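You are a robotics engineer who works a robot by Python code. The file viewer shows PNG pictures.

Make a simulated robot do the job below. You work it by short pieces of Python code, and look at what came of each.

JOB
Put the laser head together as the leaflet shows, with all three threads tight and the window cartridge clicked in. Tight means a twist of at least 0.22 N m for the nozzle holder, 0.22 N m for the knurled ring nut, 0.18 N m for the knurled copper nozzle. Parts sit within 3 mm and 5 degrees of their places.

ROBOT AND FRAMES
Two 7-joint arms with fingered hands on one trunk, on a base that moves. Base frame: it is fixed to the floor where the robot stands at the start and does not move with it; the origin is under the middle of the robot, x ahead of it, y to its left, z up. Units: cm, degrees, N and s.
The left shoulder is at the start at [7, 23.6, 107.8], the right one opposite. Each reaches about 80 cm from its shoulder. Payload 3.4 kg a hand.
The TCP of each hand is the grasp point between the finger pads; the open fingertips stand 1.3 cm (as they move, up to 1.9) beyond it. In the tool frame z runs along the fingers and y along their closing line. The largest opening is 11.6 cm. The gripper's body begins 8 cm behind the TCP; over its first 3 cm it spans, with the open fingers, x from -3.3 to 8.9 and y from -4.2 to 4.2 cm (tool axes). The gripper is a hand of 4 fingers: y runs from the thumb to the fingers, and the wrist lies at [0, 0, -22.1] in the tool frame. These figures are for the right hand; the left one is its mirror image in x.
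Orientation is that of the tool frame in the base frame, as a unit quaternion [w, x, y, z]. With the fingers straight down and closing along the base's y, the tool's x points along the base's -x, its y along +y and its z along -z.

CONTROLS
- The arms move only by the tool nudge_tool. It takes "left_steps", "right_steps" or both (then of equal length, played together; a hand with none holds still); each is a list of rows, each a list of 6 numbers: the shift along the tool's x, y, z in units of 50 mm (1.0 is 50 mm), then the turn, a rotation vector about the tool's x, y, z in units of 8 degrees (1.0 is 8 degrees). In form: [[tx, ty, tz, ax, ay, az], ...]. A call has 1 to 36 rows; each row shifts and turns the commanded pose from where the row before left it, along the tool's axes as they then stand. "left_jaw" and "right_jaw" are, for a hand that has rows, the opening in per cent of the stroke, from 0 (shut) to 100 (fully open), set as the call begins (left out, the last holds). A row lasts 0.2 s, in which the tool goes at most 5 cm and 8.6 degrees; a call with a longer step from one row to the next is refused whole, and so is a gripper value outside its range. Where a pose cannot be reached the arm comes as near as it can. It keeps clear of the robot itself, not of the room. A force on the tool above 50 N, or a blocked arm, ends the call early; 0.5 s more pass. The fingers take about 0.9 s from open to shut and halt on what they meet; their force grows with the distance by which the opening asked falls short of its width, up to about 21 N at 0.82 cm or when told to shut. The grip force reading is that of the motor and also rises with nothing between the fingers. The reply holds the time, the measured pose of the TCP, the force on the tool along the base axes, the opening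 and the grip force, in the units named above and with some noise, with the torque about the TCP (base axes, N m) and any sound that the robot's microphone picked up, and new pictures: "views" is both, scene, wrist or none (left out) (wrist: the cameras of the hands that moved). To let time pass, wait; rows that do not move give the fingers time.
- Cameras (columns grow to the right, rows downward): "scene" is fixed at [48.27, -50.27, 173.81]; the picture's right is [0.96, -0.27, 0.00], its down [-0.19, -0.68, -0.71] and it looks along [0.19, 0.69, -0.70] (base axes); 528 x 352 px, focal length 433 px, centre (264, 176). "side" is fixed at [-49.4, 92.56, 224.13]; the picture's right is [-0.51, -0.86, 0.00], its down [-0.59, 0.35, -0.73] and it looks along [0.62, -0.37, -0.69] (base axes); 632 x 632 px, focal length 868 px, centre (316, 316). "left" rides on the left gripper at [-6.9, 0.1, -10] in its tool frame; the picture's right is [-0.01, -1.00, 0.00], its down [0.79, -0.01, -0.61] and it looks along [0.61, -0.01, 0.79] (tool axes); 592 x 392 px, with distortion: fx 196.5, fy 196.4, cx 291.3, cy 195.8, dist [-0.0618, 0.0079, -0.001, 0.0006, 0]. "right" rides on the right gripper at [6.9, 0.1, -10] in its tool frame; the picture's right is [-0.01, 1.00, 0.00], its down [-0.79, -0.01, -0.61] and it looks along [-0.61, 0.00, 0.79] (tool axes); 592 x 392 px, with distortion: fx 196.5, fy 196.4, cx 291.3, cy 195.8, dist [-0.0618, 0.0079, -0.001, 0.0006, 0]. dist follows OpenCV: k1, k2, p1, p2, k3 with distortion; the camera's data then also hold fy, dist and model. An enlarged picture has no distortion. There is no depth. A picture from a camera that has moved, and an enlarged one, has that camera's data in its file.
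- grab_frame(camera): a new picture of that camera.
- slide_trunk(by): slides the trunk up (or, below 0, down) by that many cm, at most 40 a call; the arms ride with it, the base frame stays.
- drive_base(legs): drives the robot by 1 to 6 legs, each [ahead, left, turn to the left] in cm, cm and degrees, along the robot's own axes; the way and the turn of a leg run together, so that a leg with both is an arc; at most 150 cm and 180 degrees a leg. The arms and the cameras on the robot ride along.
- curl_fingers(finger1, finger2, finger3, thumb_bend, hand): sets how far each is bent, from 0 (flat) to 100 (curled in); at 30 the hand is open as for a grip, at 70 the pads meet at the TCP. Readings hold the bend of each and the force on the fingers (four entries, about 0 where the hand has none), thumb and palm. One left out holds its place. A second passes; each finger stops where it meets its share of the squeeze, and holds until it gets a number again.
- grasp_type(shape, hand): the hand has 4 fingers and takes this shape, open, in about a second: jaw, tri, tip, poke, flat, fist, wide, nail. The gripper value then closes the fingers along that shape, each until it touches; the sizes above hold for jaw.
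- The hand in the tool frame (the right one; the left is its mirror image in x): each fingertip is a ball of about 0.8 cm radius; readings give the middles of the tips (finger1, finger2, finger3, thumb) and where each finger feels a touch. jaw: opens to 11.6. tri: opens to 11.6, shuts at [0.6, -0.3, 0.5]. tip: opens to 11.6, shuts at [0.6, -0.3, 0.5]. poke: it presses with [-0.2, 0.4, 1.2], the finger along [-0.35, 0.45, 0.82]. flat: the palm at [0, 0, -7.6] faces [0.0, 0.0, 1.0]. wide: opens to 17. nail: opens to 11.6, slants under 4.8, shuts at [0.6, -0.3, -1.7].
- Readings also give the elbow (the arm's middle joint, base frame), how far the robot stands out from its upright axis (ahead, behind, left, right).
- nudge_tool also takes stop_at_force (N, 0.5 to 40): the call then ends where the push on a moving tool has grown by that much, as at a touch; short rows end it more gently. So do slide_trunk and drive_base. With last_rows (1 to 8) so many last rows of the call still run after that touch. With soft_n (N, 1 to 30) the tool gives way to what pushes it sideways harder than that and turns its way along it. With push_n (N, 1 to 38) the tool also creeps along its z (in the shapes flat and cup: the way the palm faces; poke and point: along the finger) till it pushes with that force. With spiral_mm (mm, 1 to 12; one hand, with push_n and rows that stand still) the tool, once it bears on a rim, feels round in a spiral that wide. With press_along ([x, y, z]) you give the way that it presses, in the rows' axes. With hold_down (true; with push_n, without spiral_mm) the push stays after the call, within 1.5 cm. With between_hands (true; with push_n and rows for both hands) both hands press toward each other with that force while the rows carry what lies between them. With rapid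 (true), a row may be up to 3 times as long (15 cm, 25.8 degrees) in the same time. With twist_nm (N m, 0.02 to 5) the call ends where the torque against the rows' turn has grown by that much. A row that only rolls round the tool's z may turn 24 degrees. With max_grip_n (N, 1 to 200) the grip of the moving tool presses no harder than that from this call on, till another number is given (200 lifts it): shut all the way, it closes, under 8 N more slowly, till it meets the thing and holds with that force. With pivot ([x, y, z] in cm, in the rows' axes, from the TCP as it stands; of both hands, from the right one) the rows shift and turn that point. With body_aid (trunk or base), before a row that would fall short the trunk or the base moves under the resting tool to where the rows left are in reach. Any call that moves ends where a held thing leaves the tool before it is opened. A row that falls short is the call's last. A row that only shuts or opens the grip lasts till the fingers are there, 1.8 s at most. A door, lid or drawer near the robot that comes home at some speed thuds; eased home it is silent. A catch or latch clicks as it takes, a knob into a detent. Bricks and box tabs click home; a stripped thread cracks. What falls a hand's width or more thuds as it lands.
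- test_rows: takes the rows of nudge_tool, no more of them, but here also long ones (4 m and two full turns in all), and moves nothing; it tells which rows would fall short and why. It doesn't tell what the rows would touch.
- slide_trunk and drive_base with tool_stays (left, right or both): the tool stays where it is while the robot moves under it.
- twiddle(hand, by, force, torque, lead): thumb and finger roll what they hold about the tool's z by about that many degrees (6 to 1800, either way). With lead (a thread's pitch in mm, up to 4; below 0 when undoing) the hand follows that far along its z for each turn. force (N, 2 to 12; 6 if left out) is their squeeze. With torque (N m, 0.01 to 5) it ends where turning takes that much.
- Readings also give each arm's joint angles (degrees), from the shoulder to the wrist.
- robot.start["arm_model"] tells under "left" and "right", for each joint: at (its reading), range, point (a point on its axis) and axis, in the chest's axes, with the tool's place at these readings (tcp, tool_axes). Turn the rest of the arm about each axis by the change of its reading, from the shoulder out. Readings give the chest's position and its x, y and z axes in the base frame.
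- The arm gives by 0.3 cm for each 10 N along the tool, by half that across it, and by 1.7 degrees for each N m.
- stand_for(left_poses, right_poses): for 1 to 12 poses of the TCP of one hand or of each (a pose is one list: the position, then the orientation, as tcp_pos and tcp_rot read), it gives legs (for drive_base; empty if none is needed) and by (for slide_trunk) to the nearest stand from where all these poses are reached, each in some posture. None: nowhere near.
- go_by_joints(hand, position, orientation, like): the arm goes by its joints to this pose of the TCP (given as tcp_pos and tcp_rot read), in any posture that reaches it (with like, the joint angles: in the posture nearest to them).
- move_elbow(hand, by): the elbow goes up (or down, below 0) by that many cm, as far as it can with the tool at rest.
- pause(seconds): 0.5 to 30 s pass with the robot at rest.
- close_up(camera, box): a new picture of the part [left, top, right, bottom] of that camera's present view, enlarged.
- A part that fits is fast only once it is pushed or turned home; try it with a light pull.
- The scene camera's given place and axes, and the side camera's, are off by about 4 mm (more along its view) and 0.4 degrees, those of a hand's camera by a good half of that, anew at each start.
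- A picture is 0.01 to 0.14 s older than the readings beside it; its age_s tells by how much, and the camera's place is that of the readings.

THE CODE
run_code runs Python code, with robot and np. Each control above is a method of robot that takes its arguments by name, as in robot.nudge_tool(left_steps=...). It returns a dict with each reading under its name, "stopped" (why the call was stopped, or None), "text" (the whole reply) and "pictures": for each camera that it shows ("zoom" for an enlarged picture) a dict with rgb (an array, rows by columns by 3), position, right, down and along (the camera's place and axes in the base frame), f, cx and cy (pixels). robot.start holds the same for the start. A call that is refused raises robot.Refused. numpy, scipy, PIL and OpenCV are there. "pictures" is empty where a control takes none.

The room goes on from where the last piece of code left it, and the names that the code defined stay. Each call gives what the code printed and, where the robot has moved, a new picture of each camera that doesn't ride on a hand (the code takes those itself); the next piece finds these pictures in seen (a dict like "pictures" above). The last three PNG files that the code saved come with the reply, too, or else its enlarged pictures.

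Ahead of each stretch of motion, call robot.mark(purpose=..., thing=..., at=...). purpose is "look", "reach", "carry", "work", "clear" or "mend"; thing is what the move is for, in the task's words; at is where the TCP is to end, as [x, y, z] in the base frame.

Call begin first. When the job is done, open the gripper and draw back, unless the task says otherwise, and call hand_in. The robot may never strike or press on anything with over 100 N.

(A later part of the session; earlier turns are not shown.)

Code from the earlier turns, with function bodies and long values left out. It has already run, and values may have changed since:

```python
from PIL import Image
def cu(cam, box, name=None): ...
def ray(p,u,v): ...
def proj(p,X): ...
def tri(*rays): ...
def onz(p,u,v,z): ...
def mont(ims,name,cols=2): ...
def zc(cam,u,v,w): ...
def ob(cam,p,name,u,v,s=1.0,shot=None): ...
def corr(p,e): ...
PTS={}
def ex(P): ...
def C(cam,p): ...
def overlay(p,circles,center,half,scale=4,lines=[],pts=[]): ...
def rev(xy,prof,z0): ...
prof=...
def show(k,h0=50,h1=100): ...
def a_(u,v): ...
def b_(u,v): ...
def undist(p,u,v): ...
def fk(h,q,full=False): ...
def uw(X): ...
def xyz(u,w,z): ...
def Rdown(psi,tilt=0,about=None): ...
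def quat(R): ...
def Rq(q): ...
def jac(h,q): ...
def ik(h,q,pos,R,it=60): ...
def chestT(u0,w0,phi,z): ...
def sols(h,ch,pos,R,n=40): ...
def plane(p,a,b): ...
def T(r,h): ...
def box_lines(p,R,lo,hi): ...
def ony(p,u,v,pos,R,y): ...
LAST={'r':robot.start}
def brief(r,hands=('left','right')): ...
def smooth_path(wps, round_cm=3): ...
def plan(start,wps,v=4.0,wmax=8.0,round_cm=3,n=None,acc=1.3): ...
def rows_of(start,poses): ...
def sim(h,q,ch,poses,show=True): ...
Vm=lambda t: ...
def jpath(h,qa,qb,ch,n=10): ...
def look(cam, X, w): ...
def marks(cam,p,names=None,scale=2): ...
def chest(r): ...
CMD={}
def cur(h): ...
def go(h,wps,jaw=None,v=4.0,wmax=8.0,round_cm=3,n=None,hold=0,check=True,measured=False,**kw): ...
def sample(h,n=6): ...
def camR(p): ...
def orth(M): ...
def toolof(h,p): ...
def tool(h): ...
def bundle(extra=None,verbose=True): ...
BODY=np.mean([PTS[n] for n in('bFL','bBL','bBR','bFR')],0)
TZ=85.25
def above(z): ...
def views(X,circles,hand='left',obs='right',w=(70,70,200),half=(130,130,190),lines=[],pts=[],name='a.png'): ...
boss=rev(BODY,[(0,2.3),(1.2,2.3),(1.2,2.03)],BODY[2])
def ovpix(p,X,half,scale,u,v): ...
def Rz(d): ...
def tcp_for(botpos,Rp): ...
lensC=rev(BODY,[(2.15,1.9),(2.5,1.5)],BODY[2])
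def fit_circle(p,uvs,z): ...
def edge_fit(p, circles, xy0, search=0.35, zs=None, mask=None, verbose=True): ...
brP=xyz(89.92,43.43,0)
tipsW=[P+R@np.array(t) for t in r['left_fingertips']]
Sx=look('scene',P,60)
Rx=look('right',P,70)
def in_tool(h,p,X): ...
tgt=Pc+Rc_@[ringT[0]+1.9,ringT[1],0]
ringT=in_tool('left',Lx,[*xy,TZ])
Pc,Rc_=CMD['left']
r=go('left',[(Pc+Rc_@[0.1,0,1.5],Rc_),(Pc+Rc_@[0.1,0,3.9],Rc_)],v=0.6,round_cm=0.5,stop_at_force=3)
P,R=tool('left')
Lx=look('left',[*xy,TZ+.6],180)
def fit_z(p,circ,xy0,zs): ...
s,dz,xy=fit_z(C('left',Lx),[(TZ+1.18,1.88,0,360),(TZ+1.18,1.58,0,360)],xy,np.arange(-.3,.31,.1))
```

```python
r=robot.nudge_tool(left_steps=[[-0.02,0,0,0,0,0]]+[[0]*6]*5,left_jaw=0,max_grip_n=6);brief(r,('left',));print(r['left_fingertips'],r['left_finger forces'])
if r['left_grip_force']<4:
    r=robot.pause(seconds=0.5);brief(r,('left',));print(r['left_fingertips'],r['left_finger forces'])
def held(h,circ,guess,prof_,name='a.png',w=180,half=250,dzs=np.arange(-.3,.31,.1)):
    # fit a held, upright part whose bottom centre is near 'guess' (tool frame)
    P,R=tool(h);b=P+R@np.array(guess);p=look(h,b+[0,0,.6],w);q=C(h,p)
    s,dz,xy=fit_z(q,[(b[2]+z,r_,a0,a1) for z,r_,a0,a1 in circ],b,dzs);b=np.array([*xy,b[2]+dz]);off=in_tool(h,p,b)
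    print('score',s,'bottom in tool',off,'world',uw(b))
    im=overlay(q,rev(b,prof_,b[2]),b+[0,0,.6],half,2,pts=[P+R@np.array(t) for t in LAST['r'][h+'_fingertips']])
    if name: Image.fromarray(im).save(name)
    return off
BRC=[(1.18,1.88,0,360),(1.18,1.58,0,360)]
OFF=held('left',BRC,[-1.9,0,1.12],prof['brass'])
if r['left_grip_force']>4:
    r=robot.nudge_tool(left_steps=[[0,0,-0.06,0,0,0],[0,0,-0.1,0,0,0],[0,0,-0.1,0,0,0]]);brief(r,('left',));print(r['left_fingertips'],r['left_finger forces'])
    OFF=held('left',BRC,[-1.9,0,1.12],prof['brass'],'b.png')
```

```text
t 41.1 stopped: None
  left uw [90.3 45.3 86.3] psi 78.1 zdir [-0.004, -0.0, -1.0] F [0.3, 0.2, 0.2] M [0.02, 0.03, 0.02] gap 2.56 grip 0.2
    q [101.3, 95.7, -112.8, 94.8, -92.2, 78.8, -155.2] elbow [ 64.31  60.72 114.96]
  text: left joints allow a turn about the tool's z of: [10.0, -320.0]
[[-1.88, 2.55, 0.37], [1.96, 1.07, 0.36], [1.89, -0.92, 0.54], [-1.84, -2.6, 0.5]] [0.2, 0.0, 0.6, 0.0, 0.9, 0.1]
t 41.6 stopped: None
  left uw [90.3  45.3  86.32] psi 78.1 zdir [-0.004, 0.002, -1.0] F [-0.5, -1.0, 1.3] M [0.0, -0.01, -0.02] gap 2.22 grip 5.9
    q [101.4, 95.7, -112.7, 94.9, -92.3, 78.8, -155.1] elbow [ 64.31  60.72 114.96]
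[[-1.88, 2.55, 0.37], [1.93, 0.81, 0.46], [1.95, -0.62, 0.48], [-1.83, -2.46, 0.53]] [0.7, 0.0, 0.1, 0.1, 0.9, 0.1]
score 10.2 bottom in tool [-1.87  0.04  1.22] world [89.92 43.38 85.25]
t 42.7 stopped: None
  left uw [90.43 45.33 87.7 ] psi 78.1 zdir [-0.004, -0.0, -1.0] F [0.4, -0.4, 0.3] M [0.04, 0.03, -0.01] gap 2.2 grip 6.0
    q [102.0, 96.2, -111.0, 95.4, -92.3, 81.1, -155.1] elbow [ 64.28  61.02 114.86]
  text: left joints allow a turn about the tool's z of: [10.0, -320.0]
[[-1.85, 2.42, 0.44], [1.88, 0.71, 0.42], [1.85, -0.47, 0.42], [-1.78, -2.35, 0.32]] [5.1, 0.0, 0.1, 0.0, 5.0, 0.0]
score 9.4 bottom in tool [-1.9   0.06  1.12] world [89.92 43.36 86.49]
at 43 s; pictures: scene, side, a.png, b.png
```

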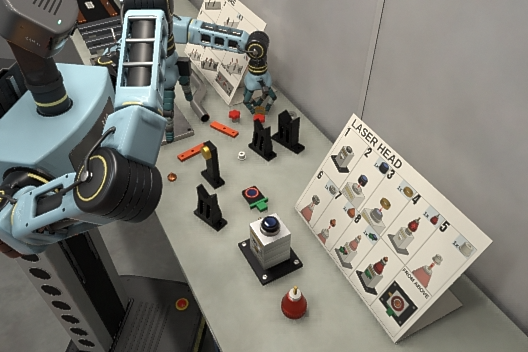

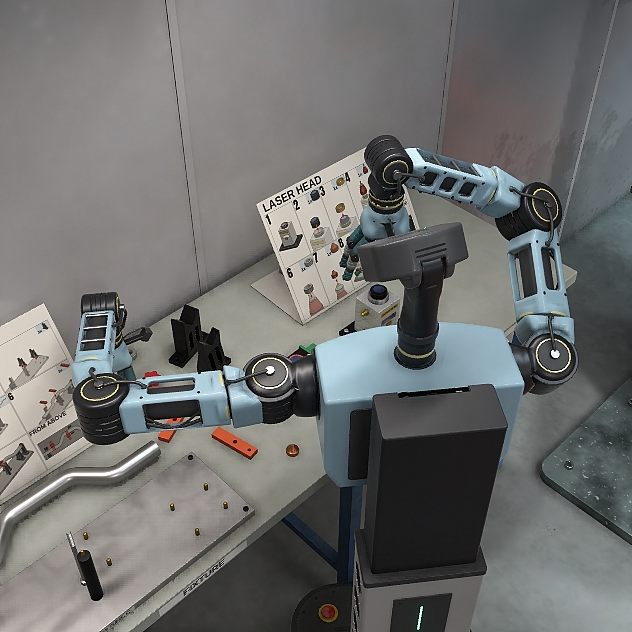

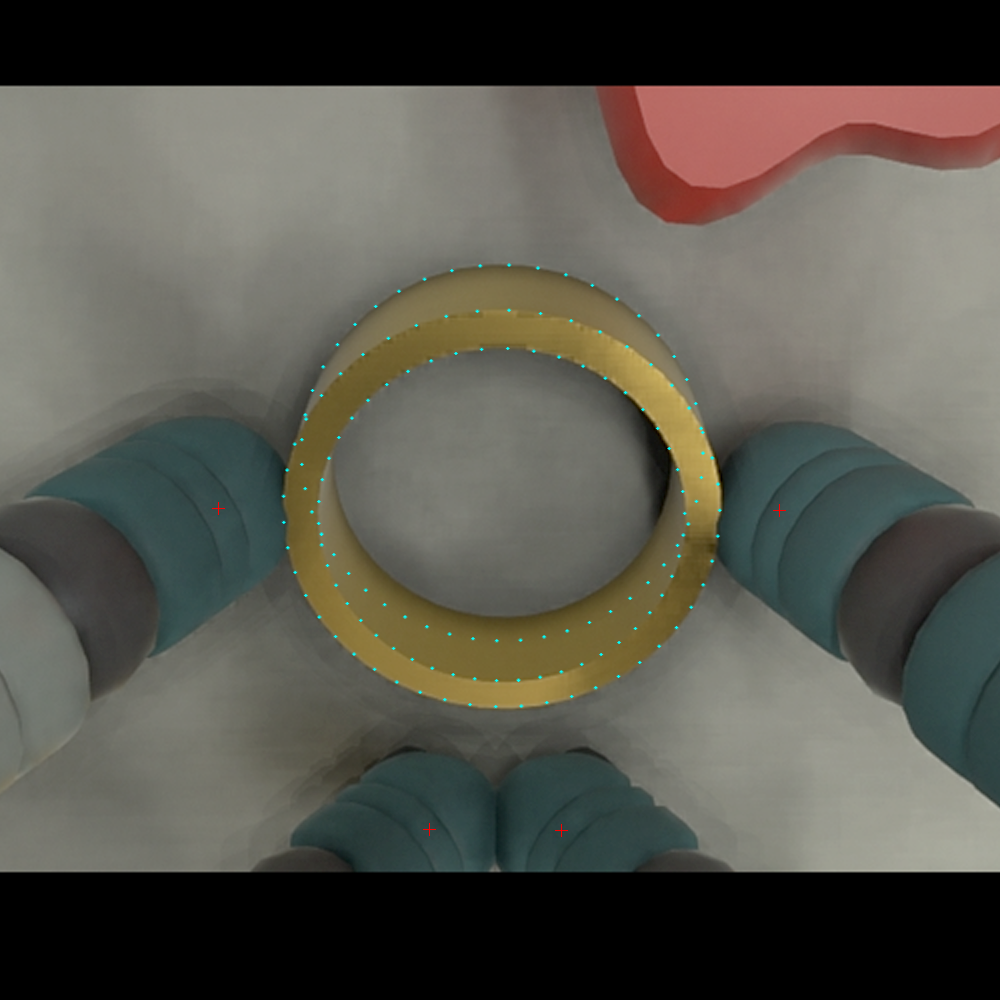

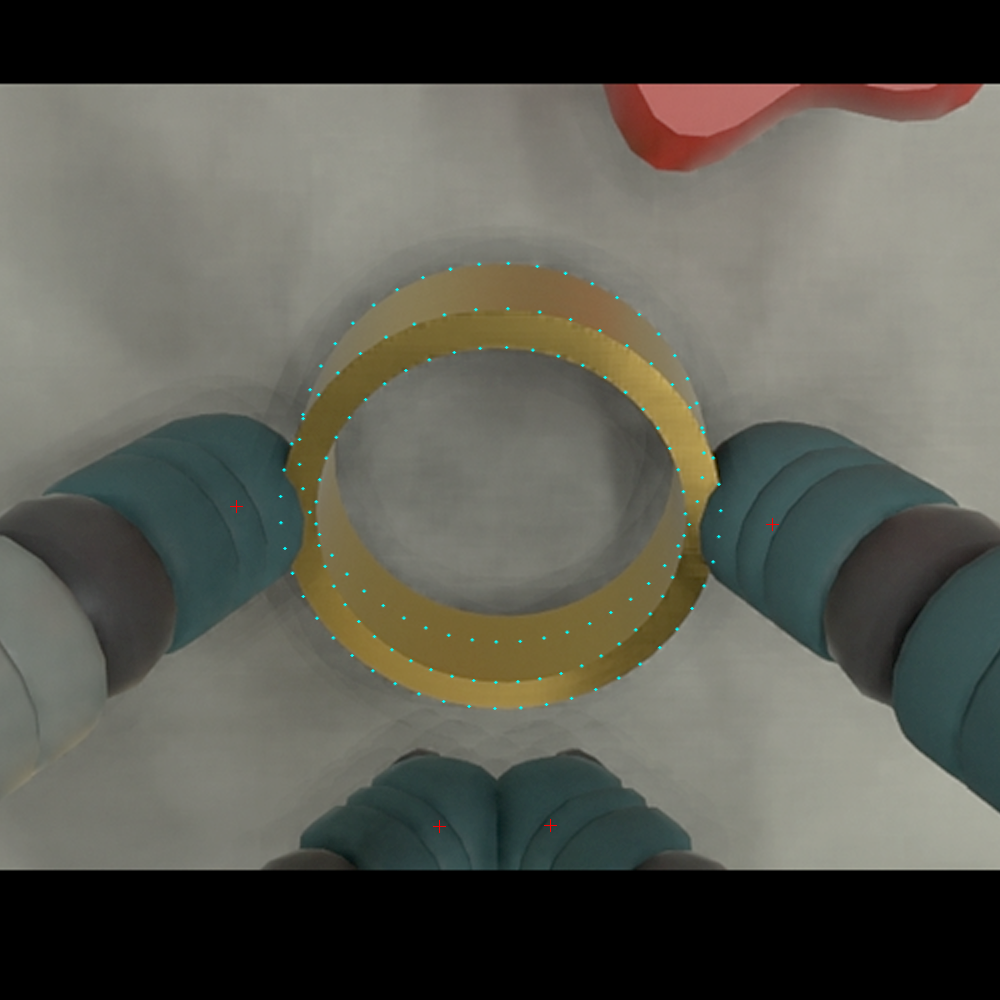

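```python
OFF=np.array([-1.89,0.05,1.15])
P,R=tool('left');P=(P+T(LAST['r'],'left')[0])/2;CMD['left']=(P,Rc_)
Rp=Rdown(105)
robot.mark(purpose='carry',thing='brass spacer ring',at=tcp_for(above(98.27),Rp).tolist())
r=go('left',[(P+[0,0,4],Rc_),(xyz(88.5,42,102),Rdown(82)),(tcp_for(above(102),Rp),Rp),(tcp_for(above(99.3),Rp),Rp)],round_cm=2.5,v=3.2)
print(r['left_fingertips'],r['left_finger forces'])
off=held('left',BRC,OFF,prof['brass'],'b.png')
P,R=tool('left');b=P+R@off
V=views(above(99),lensC+rev(b,prof['brass'],b[2]),w=(60,60,200))
```

```text
t 48.7 stopped: None
  left uw [ 64.56  -5.65 100.26] psi 104.6 zdir [-0.003, -0.0, -1.0] F [-0.6, -0.2, -0.2] M [0.0, 0.02, 0.0] gap 2.21 grip 5.9
    q [105.1, 10.0, -97.1, 80.4, -74.7, 88.2, -58.9] elbow [ 69.84  24.7  122.74]
  text: left joints allow a turn about the tool's z of: [110.0, -260.0]
  rows 24 err [-0.1   0.15 -0.19] [-0.04  0.16 -0.36]
[[-1.85, 2.42, 0.44], [1.88, 0.71, 0.42], [1.85, -0.47, 0.42], [-1.78, -2.35, 0.32]] [5.3, 0.0, 0.0, 0.1, 5.4, 0.0]
score 15.0 bottom in tool [-1.9   0.05  1.15] world [65.08 -7.52 99.08]
at 49 s; pictures: scene, side, b.png, a.png
```

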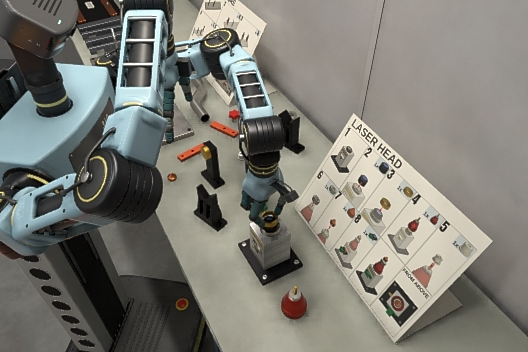

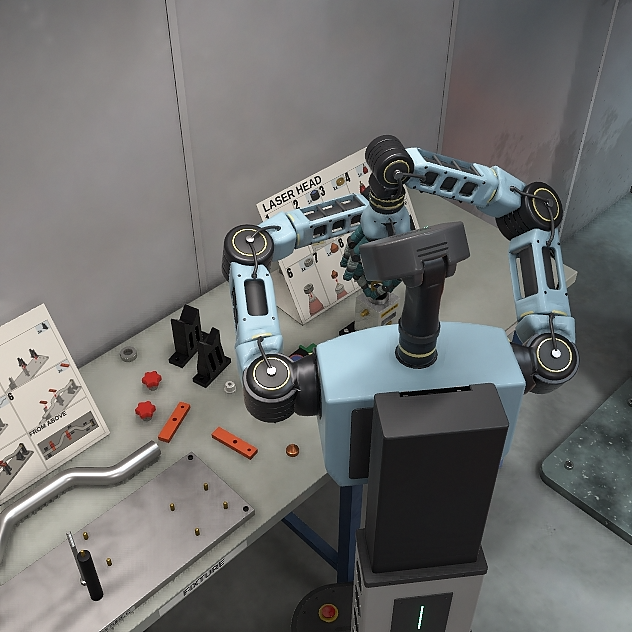

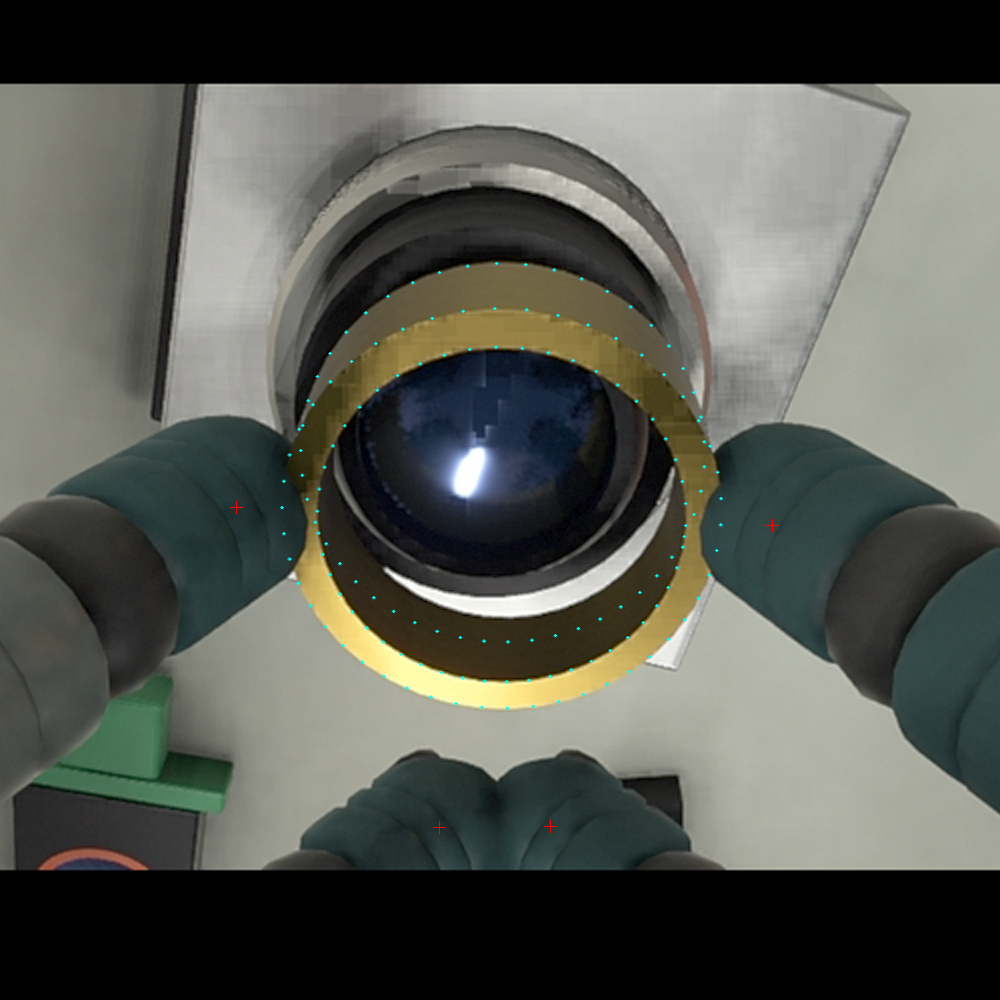

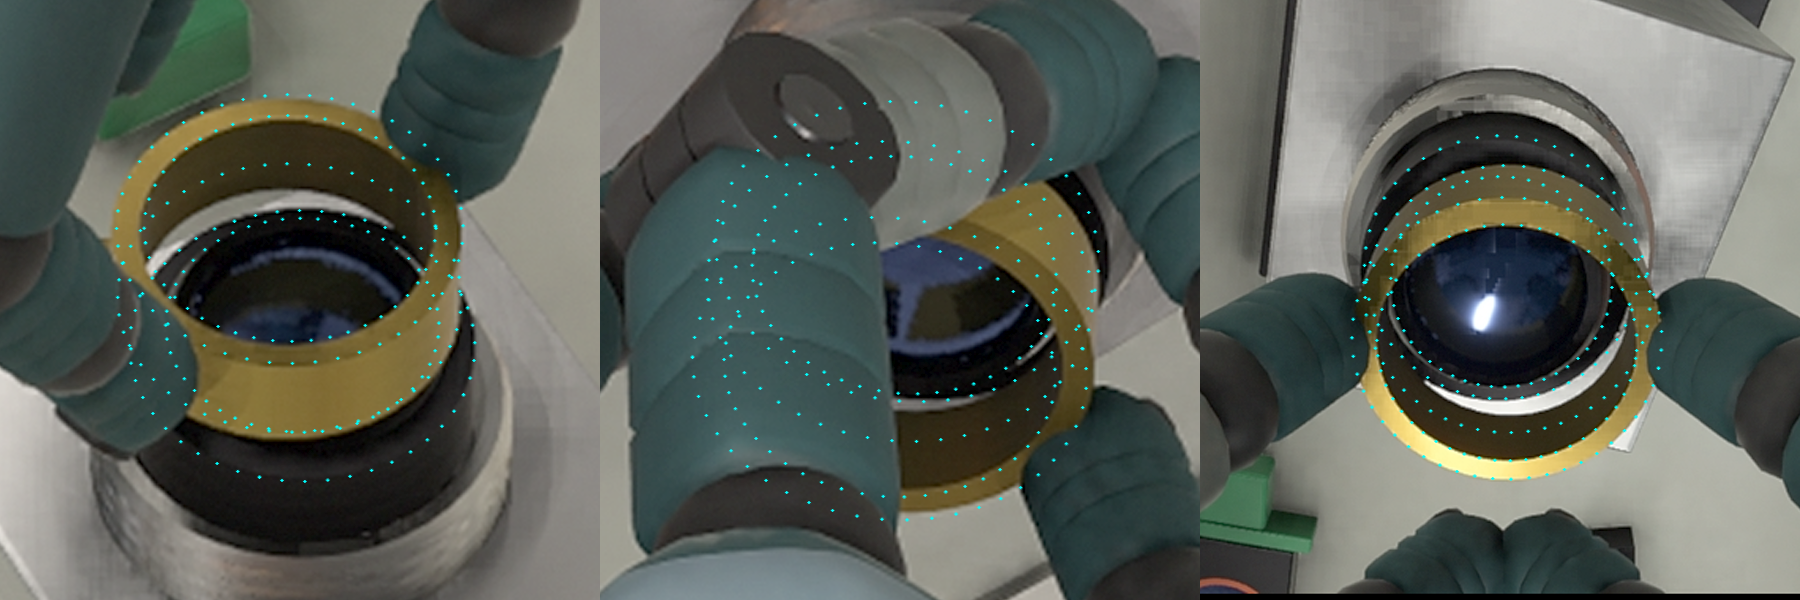

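```python
def relfit(viewsd,tgt,tcirc,part,pcirc,search=0.35,show=None):
    # viewsd: {cam:picture}; circles are (height,r,a0,a1) relative to tgt / part points, per camera
    rays=[];ims=[]
    for cam,p in viewsd.items():
        q=C(cam,p)
        t=edge_fit(q,[(tgt[2]+z,r_,a,b) for z,r_,a,b in tcirc[cam]],tgt,search,verbose=False)
        m=edge_fit(q,[(part[2]+z,r_,a,b) for z,r_,a,b in pcirc[cam]],part,search,verbose=False)
        hz=np.mean([c[0] for c in pcirc[cam]])
        X=np.array([*m,part[2]+hz]);d=X-q['position'];d/=np.linalg.norm(d)
        rel=np.array([*(m-t),part[2]-tgt[2]]);rays.append((rel,d))
        print(cam,'target',uw(t)[:2],'part',uw(m)[:2],'rel',uw(rel))
        im=overlay(q,[(t[0],t[1],tgt[2]+c[0],c[1]) for c in tcirc[cam]]+[(m[0],m[1],part[2]+c[0],c[1]) for c in pcirc[cam]],(tgt+part)/2+[0,0,hz/2],show or 150,350/(show or 150));ims.append(im)
    mont(ims,'a.png',len(ims))
    X,e=tri(*rays);print('part - target',uw(X),np.round(e,3));return X
tg=above(98.27)
d=relfit({'scene':V['scene'],'left':V['left']},tg,{'scene':[(-0.95,2.3,-10,80),(-2.15,2.3,-50,70),(0,1.9,150,220)],'left':[(-0.95,2.3,-70,70),(-0.95,2.03,-70,70),(0,1.9,140,220)]},b,{'scene':[(1.18,1.88,120,270),(1.18,1.58,120,270),(0,1.88,-20,70)],'left':BRC})
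```

```text
scene target [65.15 -7.53] part [65.   -7.55] rel [-0.15 -0.02  0.81]
left target [65.3  -7.53] part [65.08 -7.52] rel [-0.22  0.01  0.81]
part - target [-0.2  -0.06  0.91] [0.02 0.02]
at 49 s; pictures: a.png
```

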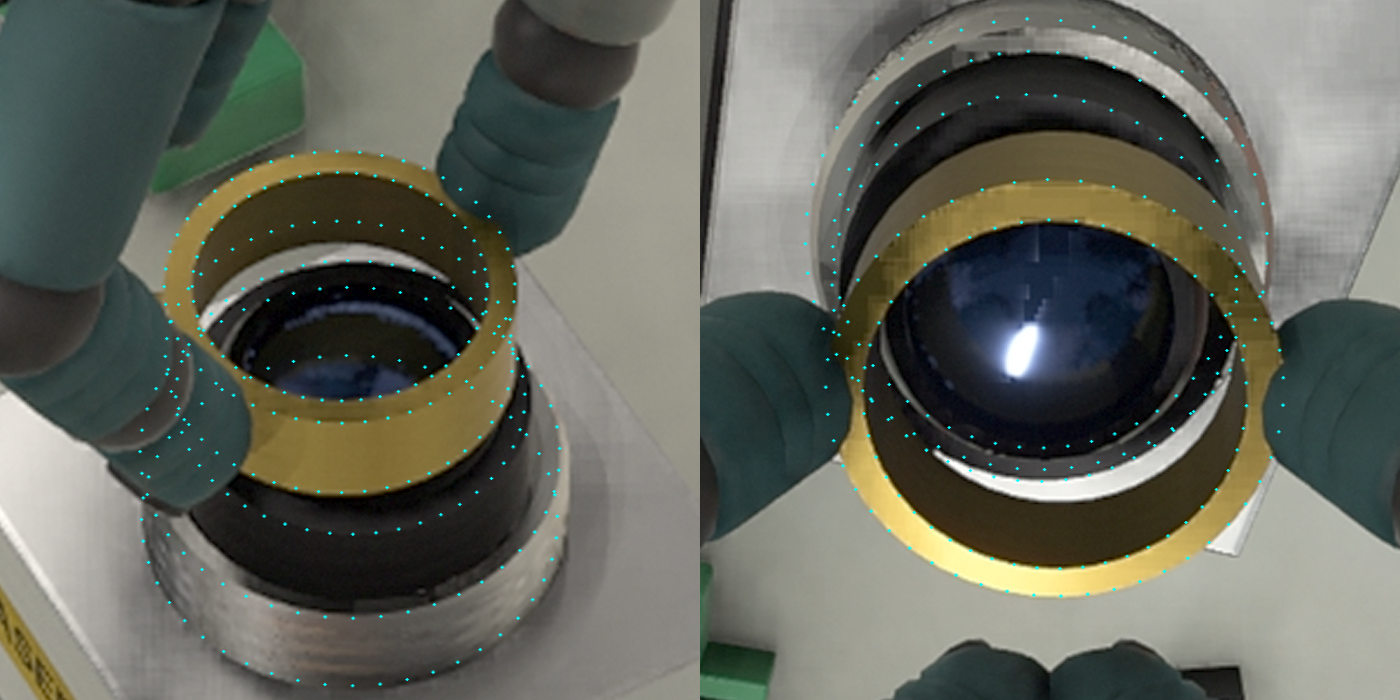

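```python
Pc,Rc_=CMD['left'];dv=xyz(0.2,0.05,0)
r=go('left',[(Pc+dv+[0,0,-0.15],Rc_),(Pc+dv+[0,0,-1.1],Rc_)],v=0.25,round_cm=0,stop_at_force=2.5)
off=held('left',BRC,OFF,prof['brass'],'b.png')
P,R=tool('left');b=P+R@off
V={'scene':look('scene',above(98.5),60),'left':look('left',above(98.5),200)}
d=relfit(V,tg,{'scene':[(-0.95,2.3,-10,80),(-2.15,2.3,-50,70)],'left':[(-0.95,2.3,-70,70),(-0.95,2.03,-70,70)]},b,{'scene':[(1.18,1.88,120,270),(1.18,1.58,120,270),(0,1.88,-20,70)],'left':BRC})
```

```text
t 50.7 stopped: stopped in row 7 (left hand): the force on the tool changed by as much as was asked; the commanded pose now lies on the row's line, as far along as the tool got
  left uw [64.78 -5.63 99.44] psi 104.9 zdir [0.0, 0.0, -1.0] F [0.7, 0.1, 1.1] M [-0.02, 0.0, 0.0] gap 2.24 grip 6.2
    q [104.4, 10.2, -97.5, 80.5, -75.3, 87.5, -59.0] elbow [ 70.14  24.44 122.46]
  text: left joints allow a turn about the tool's z of: [110.0, -260.0] | stopped in row 7 (left hand): the force on the tool changed by as much as was asked; the commanded pose now lies on the row's line, as far along as the tool got
score 14.7 bottom in tool [-1.88  0.04  1.15] world [65.27 -7.62 98.4 ]
scene target [65.17 -7.5 ] part [65.17 -7.56] rel [ 0.   -0.06  0.13]
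left target [65.36 -7.89] part [65.27 -7.62] rel [-0.09  0.27  0.13]
part - target [-0.03  0.1   0.15] [0.15 0.15]
at 51 s; pictures: scene, side, b.png, a.png
```

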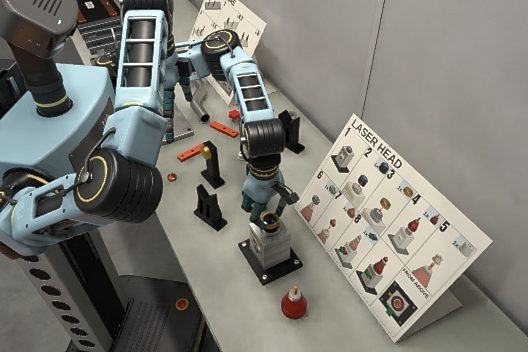

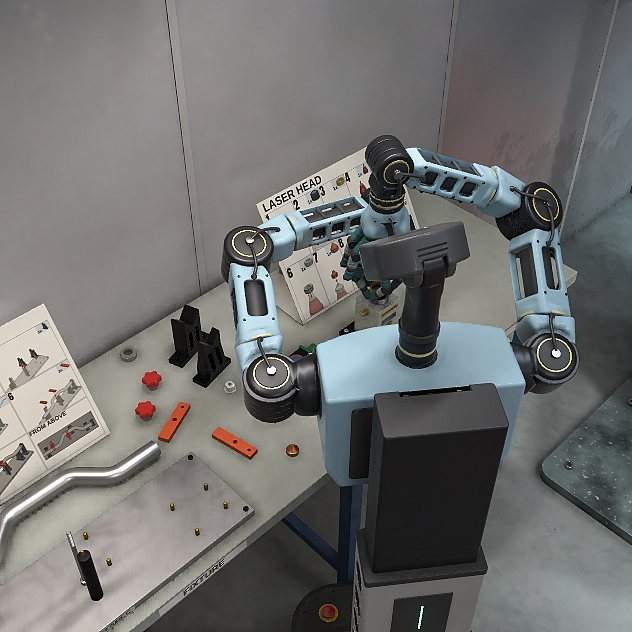

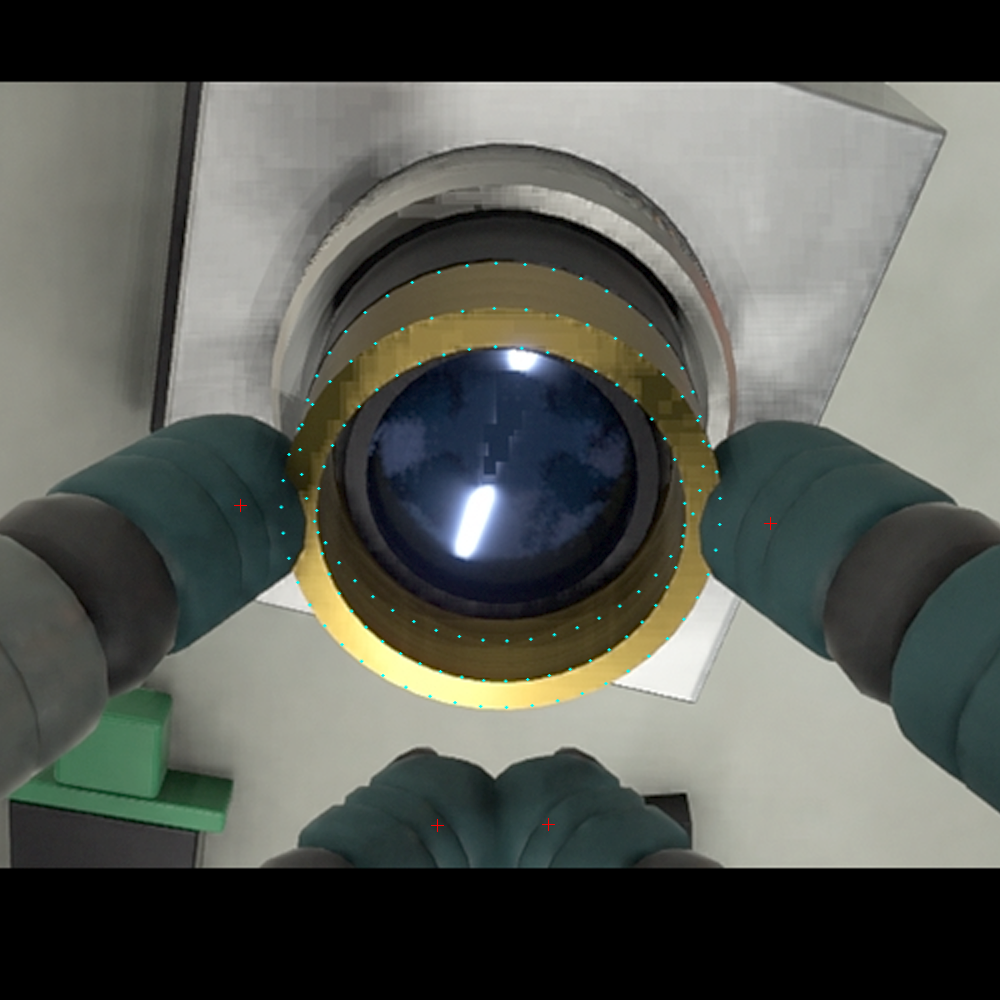

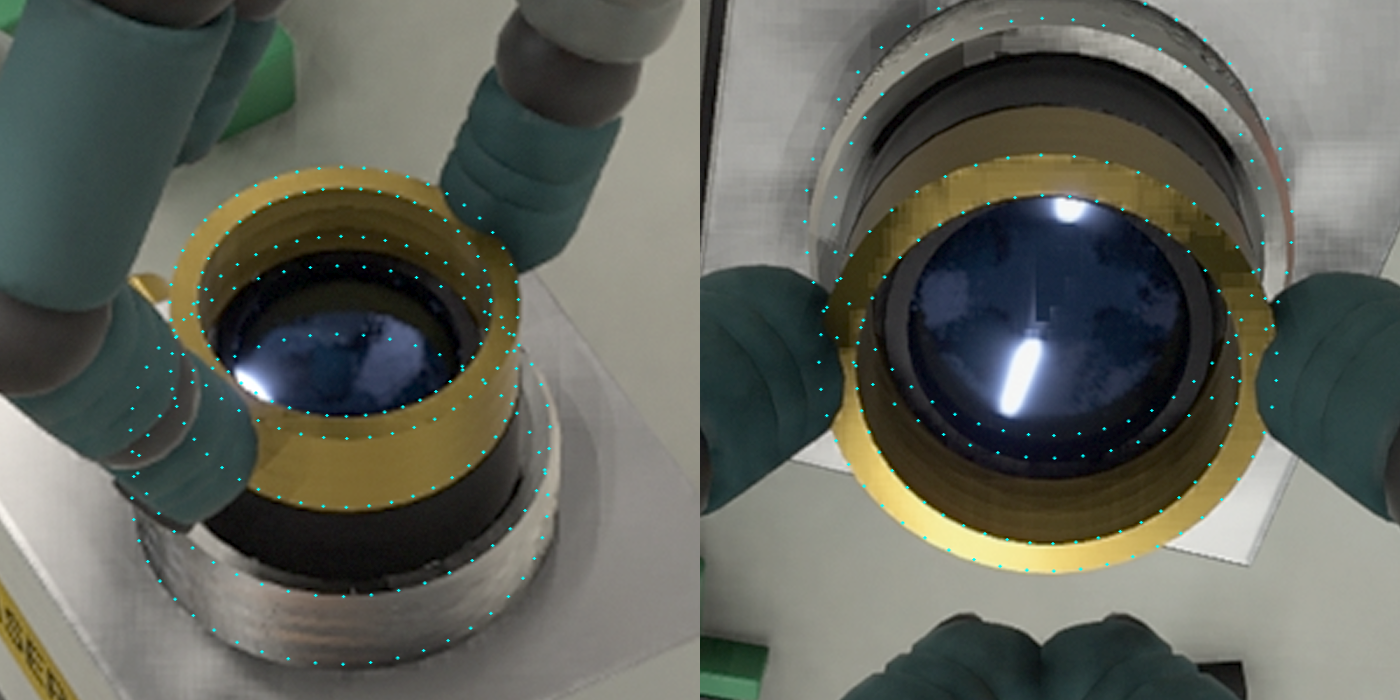

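```python
robot.mark(purpose='clear',thing='brass spacer ring',at=(P+[0,0,4]).tolist())
r=robot.nudge_tool(left_steps=[[0]*6],left_jaw=42);brief(r,('left',))
ch=chest(r);qR=np.array(r['right_joint angles']);sR=T(r,'right')
HX=PTS['htip'];print(uw(HX))
for psi in (60,70,80,90):
    print(psi);Rh=Rdown(psi)
    ps=plan(sR,[(xyz(57,-18,112),Rh),(np.r_[HX[:2],99],Rh),(np.r_[HX[:2],86.9],Rh)]);q=sim('right',qR,ch,ps)
    ps=plan(ps[-1],[(np.r_[HX[:2],103],Rh),(above(103),Rh),(above(99),Rh)]);q=sim('right',q,ch,ps)
```

```text
t 52.0 stopped: None
  left uw [64.88 -5.73 99.45] psi 104.9 zdir [-0.001, -0.001, -1.0] F [0.0, 0.6, 0.9] M [-0.03, 0.01, -0.01] gap 4.86 grip 0.0
    q [104.4, 10.3, -97.6, 80.7, -75.3, 87.5, -59.0] elbow [ 70.51  24.51 122.17]
  text: left joints allow a turn about the tool's z of: [110.0, -260.0]
[ 63.18 -22.08  93.83]
60
  end q [  86.   29.  -97.   72.  -91.   81. -143.] maxerr 0.00 elbow [ 33. -23. 114.] min elbow z 114
  end q [  98.   18.  -91.   83.  -83.   92. -121.] maxerr 0.00 elbow [ 37. -20. 120.] min elbow z 114
70
  end q [  85.   29.  -95.   72.  -92.   82. -153.] maxerr 0.00 elbow [ 33. -23. 114.] min elbow z 114
  end q [  97.   18.  -90.   83.  -84.   93. -131.] maxerr 0.00 elbow [ 37. -20. 119.] min elbow z 114
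80
  end q [  84.   29.  -94.   72.  -93.   82. -163.] maxerr 0.00 elbow [ 33. -23. 113.] min elbow z 113
  end q [  96.   18.  -88.   83.  -85.   94. -141.] maxerr 0.00 elbow [ 37. -20. 119.] min elbow z 114
90
  end q [  87.   29.  -98.   73.  -90.   80. -172.] maxerr 0.25 elbow [ 33. -23. 114.] min elbow z 114
  end q [  92.   17.  -83.   83.  -89.   98. -151.] maxerr 0.22 elbow [ 38. -20. 117.] min elbow z 115
at 52 s; pictures: scene, side
```

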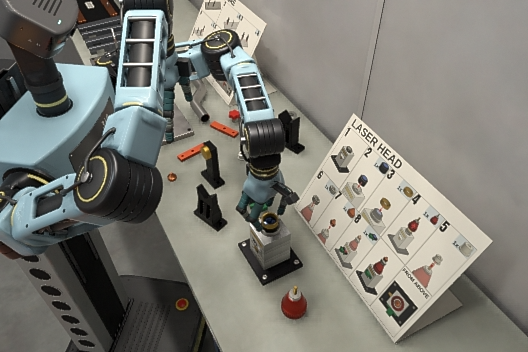

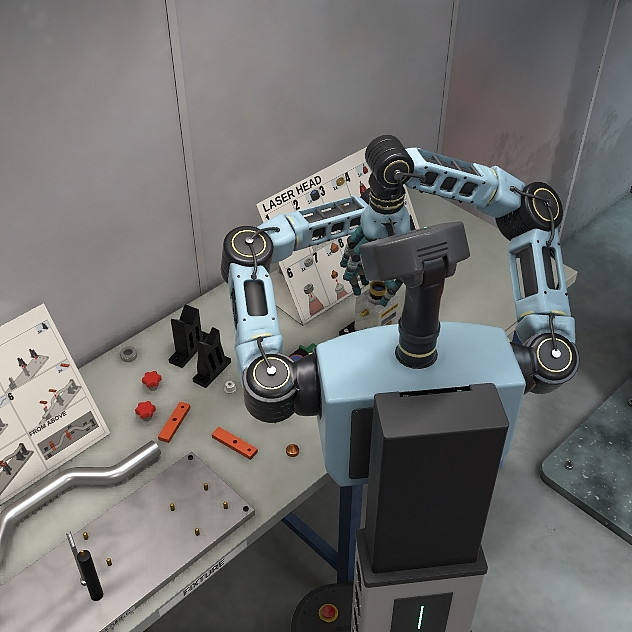

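```python
def go2(wl,wr,lj=None,rj=None,dl=0,dr=0,v=4.0,round_cm=3,dry=False,**kw):
    sl,sr=cur('left'),cur('right')
    pl=plan(sl,wl,v,8,round_cm);pr=plan(sr,wr,v,8,round_cm)
    n=max(len(pl)+dl,len(pr)+dr)
    pl=[sl]*dl+plan(sl,wl,v,8,round_cm,n-dl);pr=[sr]*dr+plan(sr,wr,v,8,round_cm,n-dr)
    a=dict(left_steps=rows_of(sl,pl),right_steps=rows_of(sr,pr))
    t=robot.test_rows(**a)
    print(n,t['text'].split('\n')[0],'min tcp distance %.1f'%min(np.linalg.norm((x[0]-y[0])[:2]) for x,y in zip(pl,pr)))
    if dry or 'every row is in reach' not in t['text']:
        print(t['text']);[sim(h,np.array(LAST['r'][h+'_joint angles']),chest(LAST['r']),p_) for h,p_ in(('left',pl),('right',pr))];return
    if lj is not None:a['left_jaw']=lj
    if rj is not None:a['right_jaw']=rj
    r=robot.nudge_tool(**a,**kw);brief(r)
    if r['stopped']: CMD.clear()
    else: CMD['left']=pl[-1];CMD['right']=pr[-1]
    return r
def avgpose(h,R=None):
    P,Rt=tool(h);p2,R2=T(LAST['r'],h);return (P+p2)/2,(R if R is not None else orth(Rt+R2))
CMD['left']=avgpose('left');CMD['right']=avgpose('right')
CX=PTS['cer'];print(uw(CX))
Rpark=Rdown(185);Rh=Rdown(75)
wl=[(CMD['left'][0]+[0,0,4.5],Rdown(105)),(np.r_[CX[:2],106]+Rpark@[1.9,0,0],Rpark)]
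wr=[(xyz(56,-16,113),Rdown(88)),(np.r_[HX[:2],103],Rh),(np.r_[HX[:2],97],Rh)]
robot.mark(purpose='reach',thing='nozzle holder',at=[HX[0],HX[1],86.9])
r=go2(wl,wr,rj=60,dr=3)
Rx=look('right',[*HX[:2],TZ+4],200)
Image.fromarray(overlay(C('right',Rx),rev(HX,prof['holder tip'],TZ),[*HX[:2],TZ+4],250,2)).save('b.png')
Sx=look('scene',above(98),60);Lx=look('left',above(98),70);Dx=look('side',above(98),60)
stack=boss+rev(BODY,prof['brass'],98.27)
mont([overlay(C(c,p),stack,above(98),h,300/h) for c,p,h in(('scene',Sx,150),('left',Lx,180),('side',Dx,200))],'a.png',3)
```

```text
[75.09 27.44 86.99]
17 every row is in reach min tcp distance 14.4
t 56.7 stopped: None
  left uw [ 73.12  27.3  106.28] psi -175.0 zdir [0.002, 0.004, -1.0] F [0.0, -0.3, -0.8] M [0.01, -0.01, -0.03] gap 4.85 grip 0.0
    q [121.6, 80.6, -96.7, 128.7, -70.5, 105.9, 2.6] elbow [ 69.04  56.36 119.63]
  right uw [ 63.23 -22.04  97.06] psi 75.2 zdir [0.002, 0.001, -1.0] F [0.0, -0.4, -0.1] M [0.01, -0.03, -0.01] gap 7.02 grip 0.0
    q [95.7, 30.3, -92.3, 74.5, -85.6, 91.6, -158.0] elbow [ 32.37 -22.82 118.44]
  text: left joints allow a turn about the tool's z of: [170.0, -170.0] | right joints allow a turn about the tool's z of: [330.0, -10.0]
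at 57 s; pictures: scene, side, b.png, a.png
```

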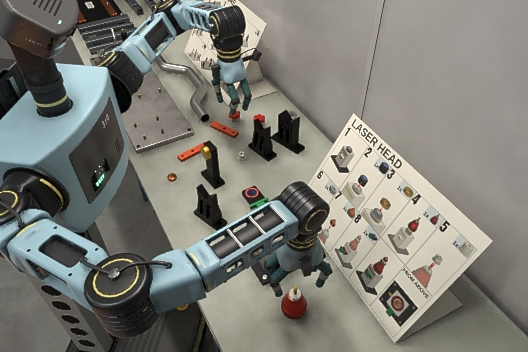

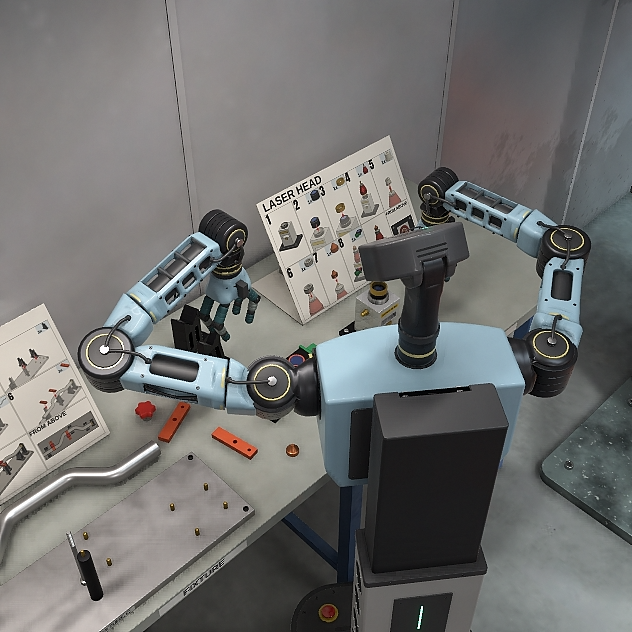

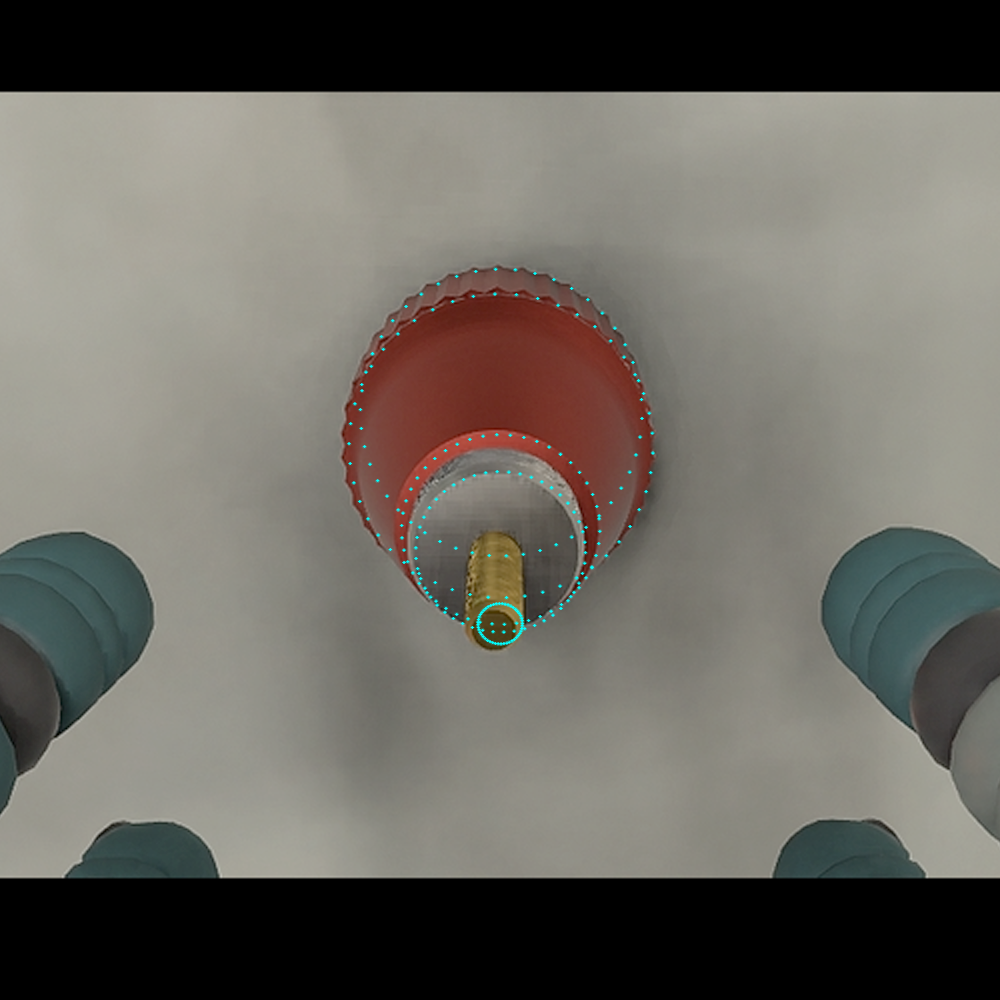

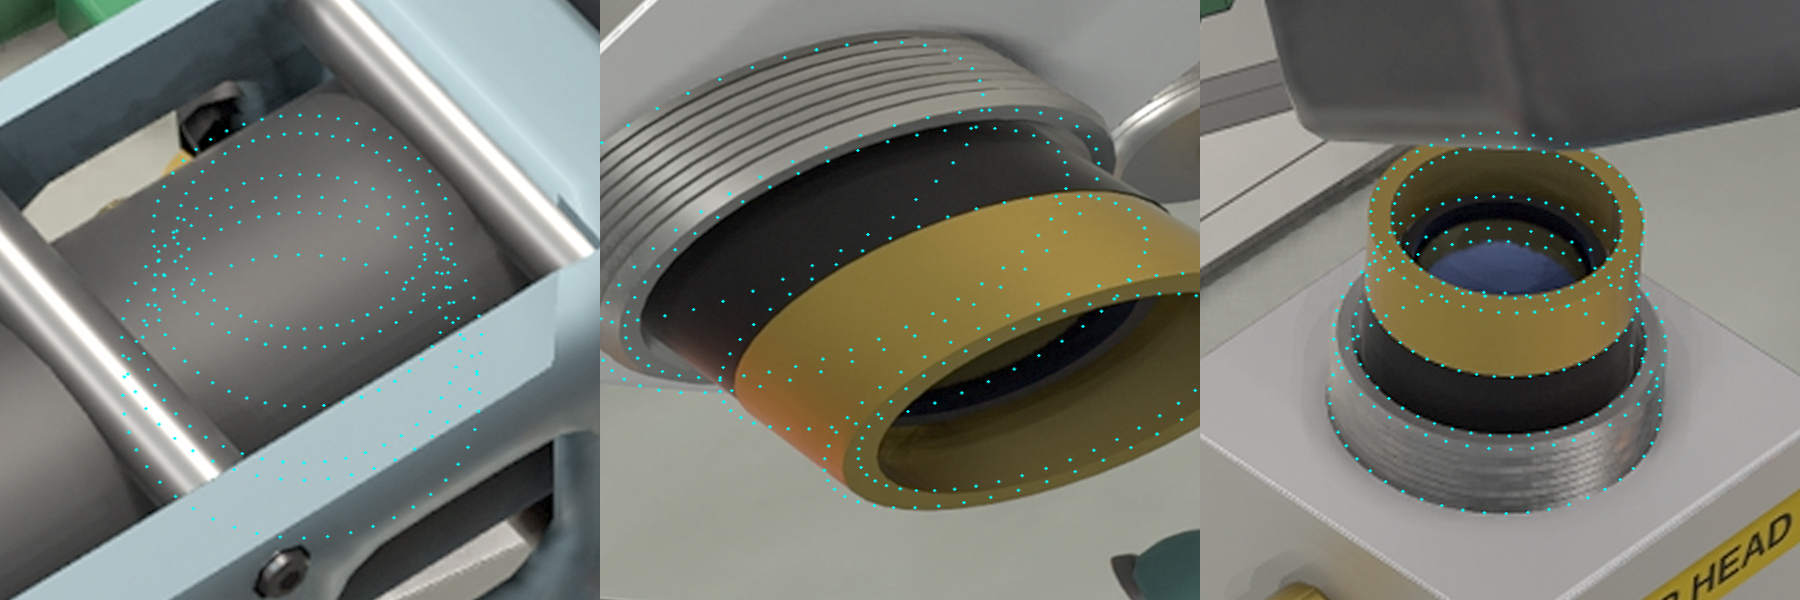

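```python
r=go('right',[(np.r_[HX[:2],86.9],Rh)],v=2.5,jaw=56)
Rx=look('right',[*HX[:2],TZ+2.5],280);P,R=toolof('right',Rx);print(uw(P))
Image.fromarray(overlay(C('right',Rx),rev(HX,prof['holder tip'],TZ),[*HX[:2],TZ+2.5],280,2,pts=[P+R@np.array(t) for t in r['right_fingertips']])).save('b.png')
print(r['right_fingertips'],r['right_finger forces'])
```

```text
t 58.7 stopped: None
  right uw [ 63.22 -22.06  87.02] psi 75.2 zdir [0.0, 0.0, -1.0] F [-1.0, -0.9, 0.6] M [0.01, -0.03, -0.02] gap 6.4 grip 0.1
    q [86.1, 29.6, -96.0, 73.4, -91.1, 81.2, -158.2] elbow [ 32.85 -22.6  113.91]
  text: right joints allow a turn about the tool's z of: [330.0, -10.0]
  rows 7 err [0.04 0.01 0.12] [0.   0.   0.19]
[ 63.19 -22.02  87.08]
[[1.89, 4.01, 0.52], [-1.93, 4.06, 0.51], [-1.93, -3.98, 0.52], [1.87, -4.12, 0.41]] [0.0, 0.1, 0.1, 0.1, 0.0, 0.0]
at 59 s; pictures: scene, side, b.png
```

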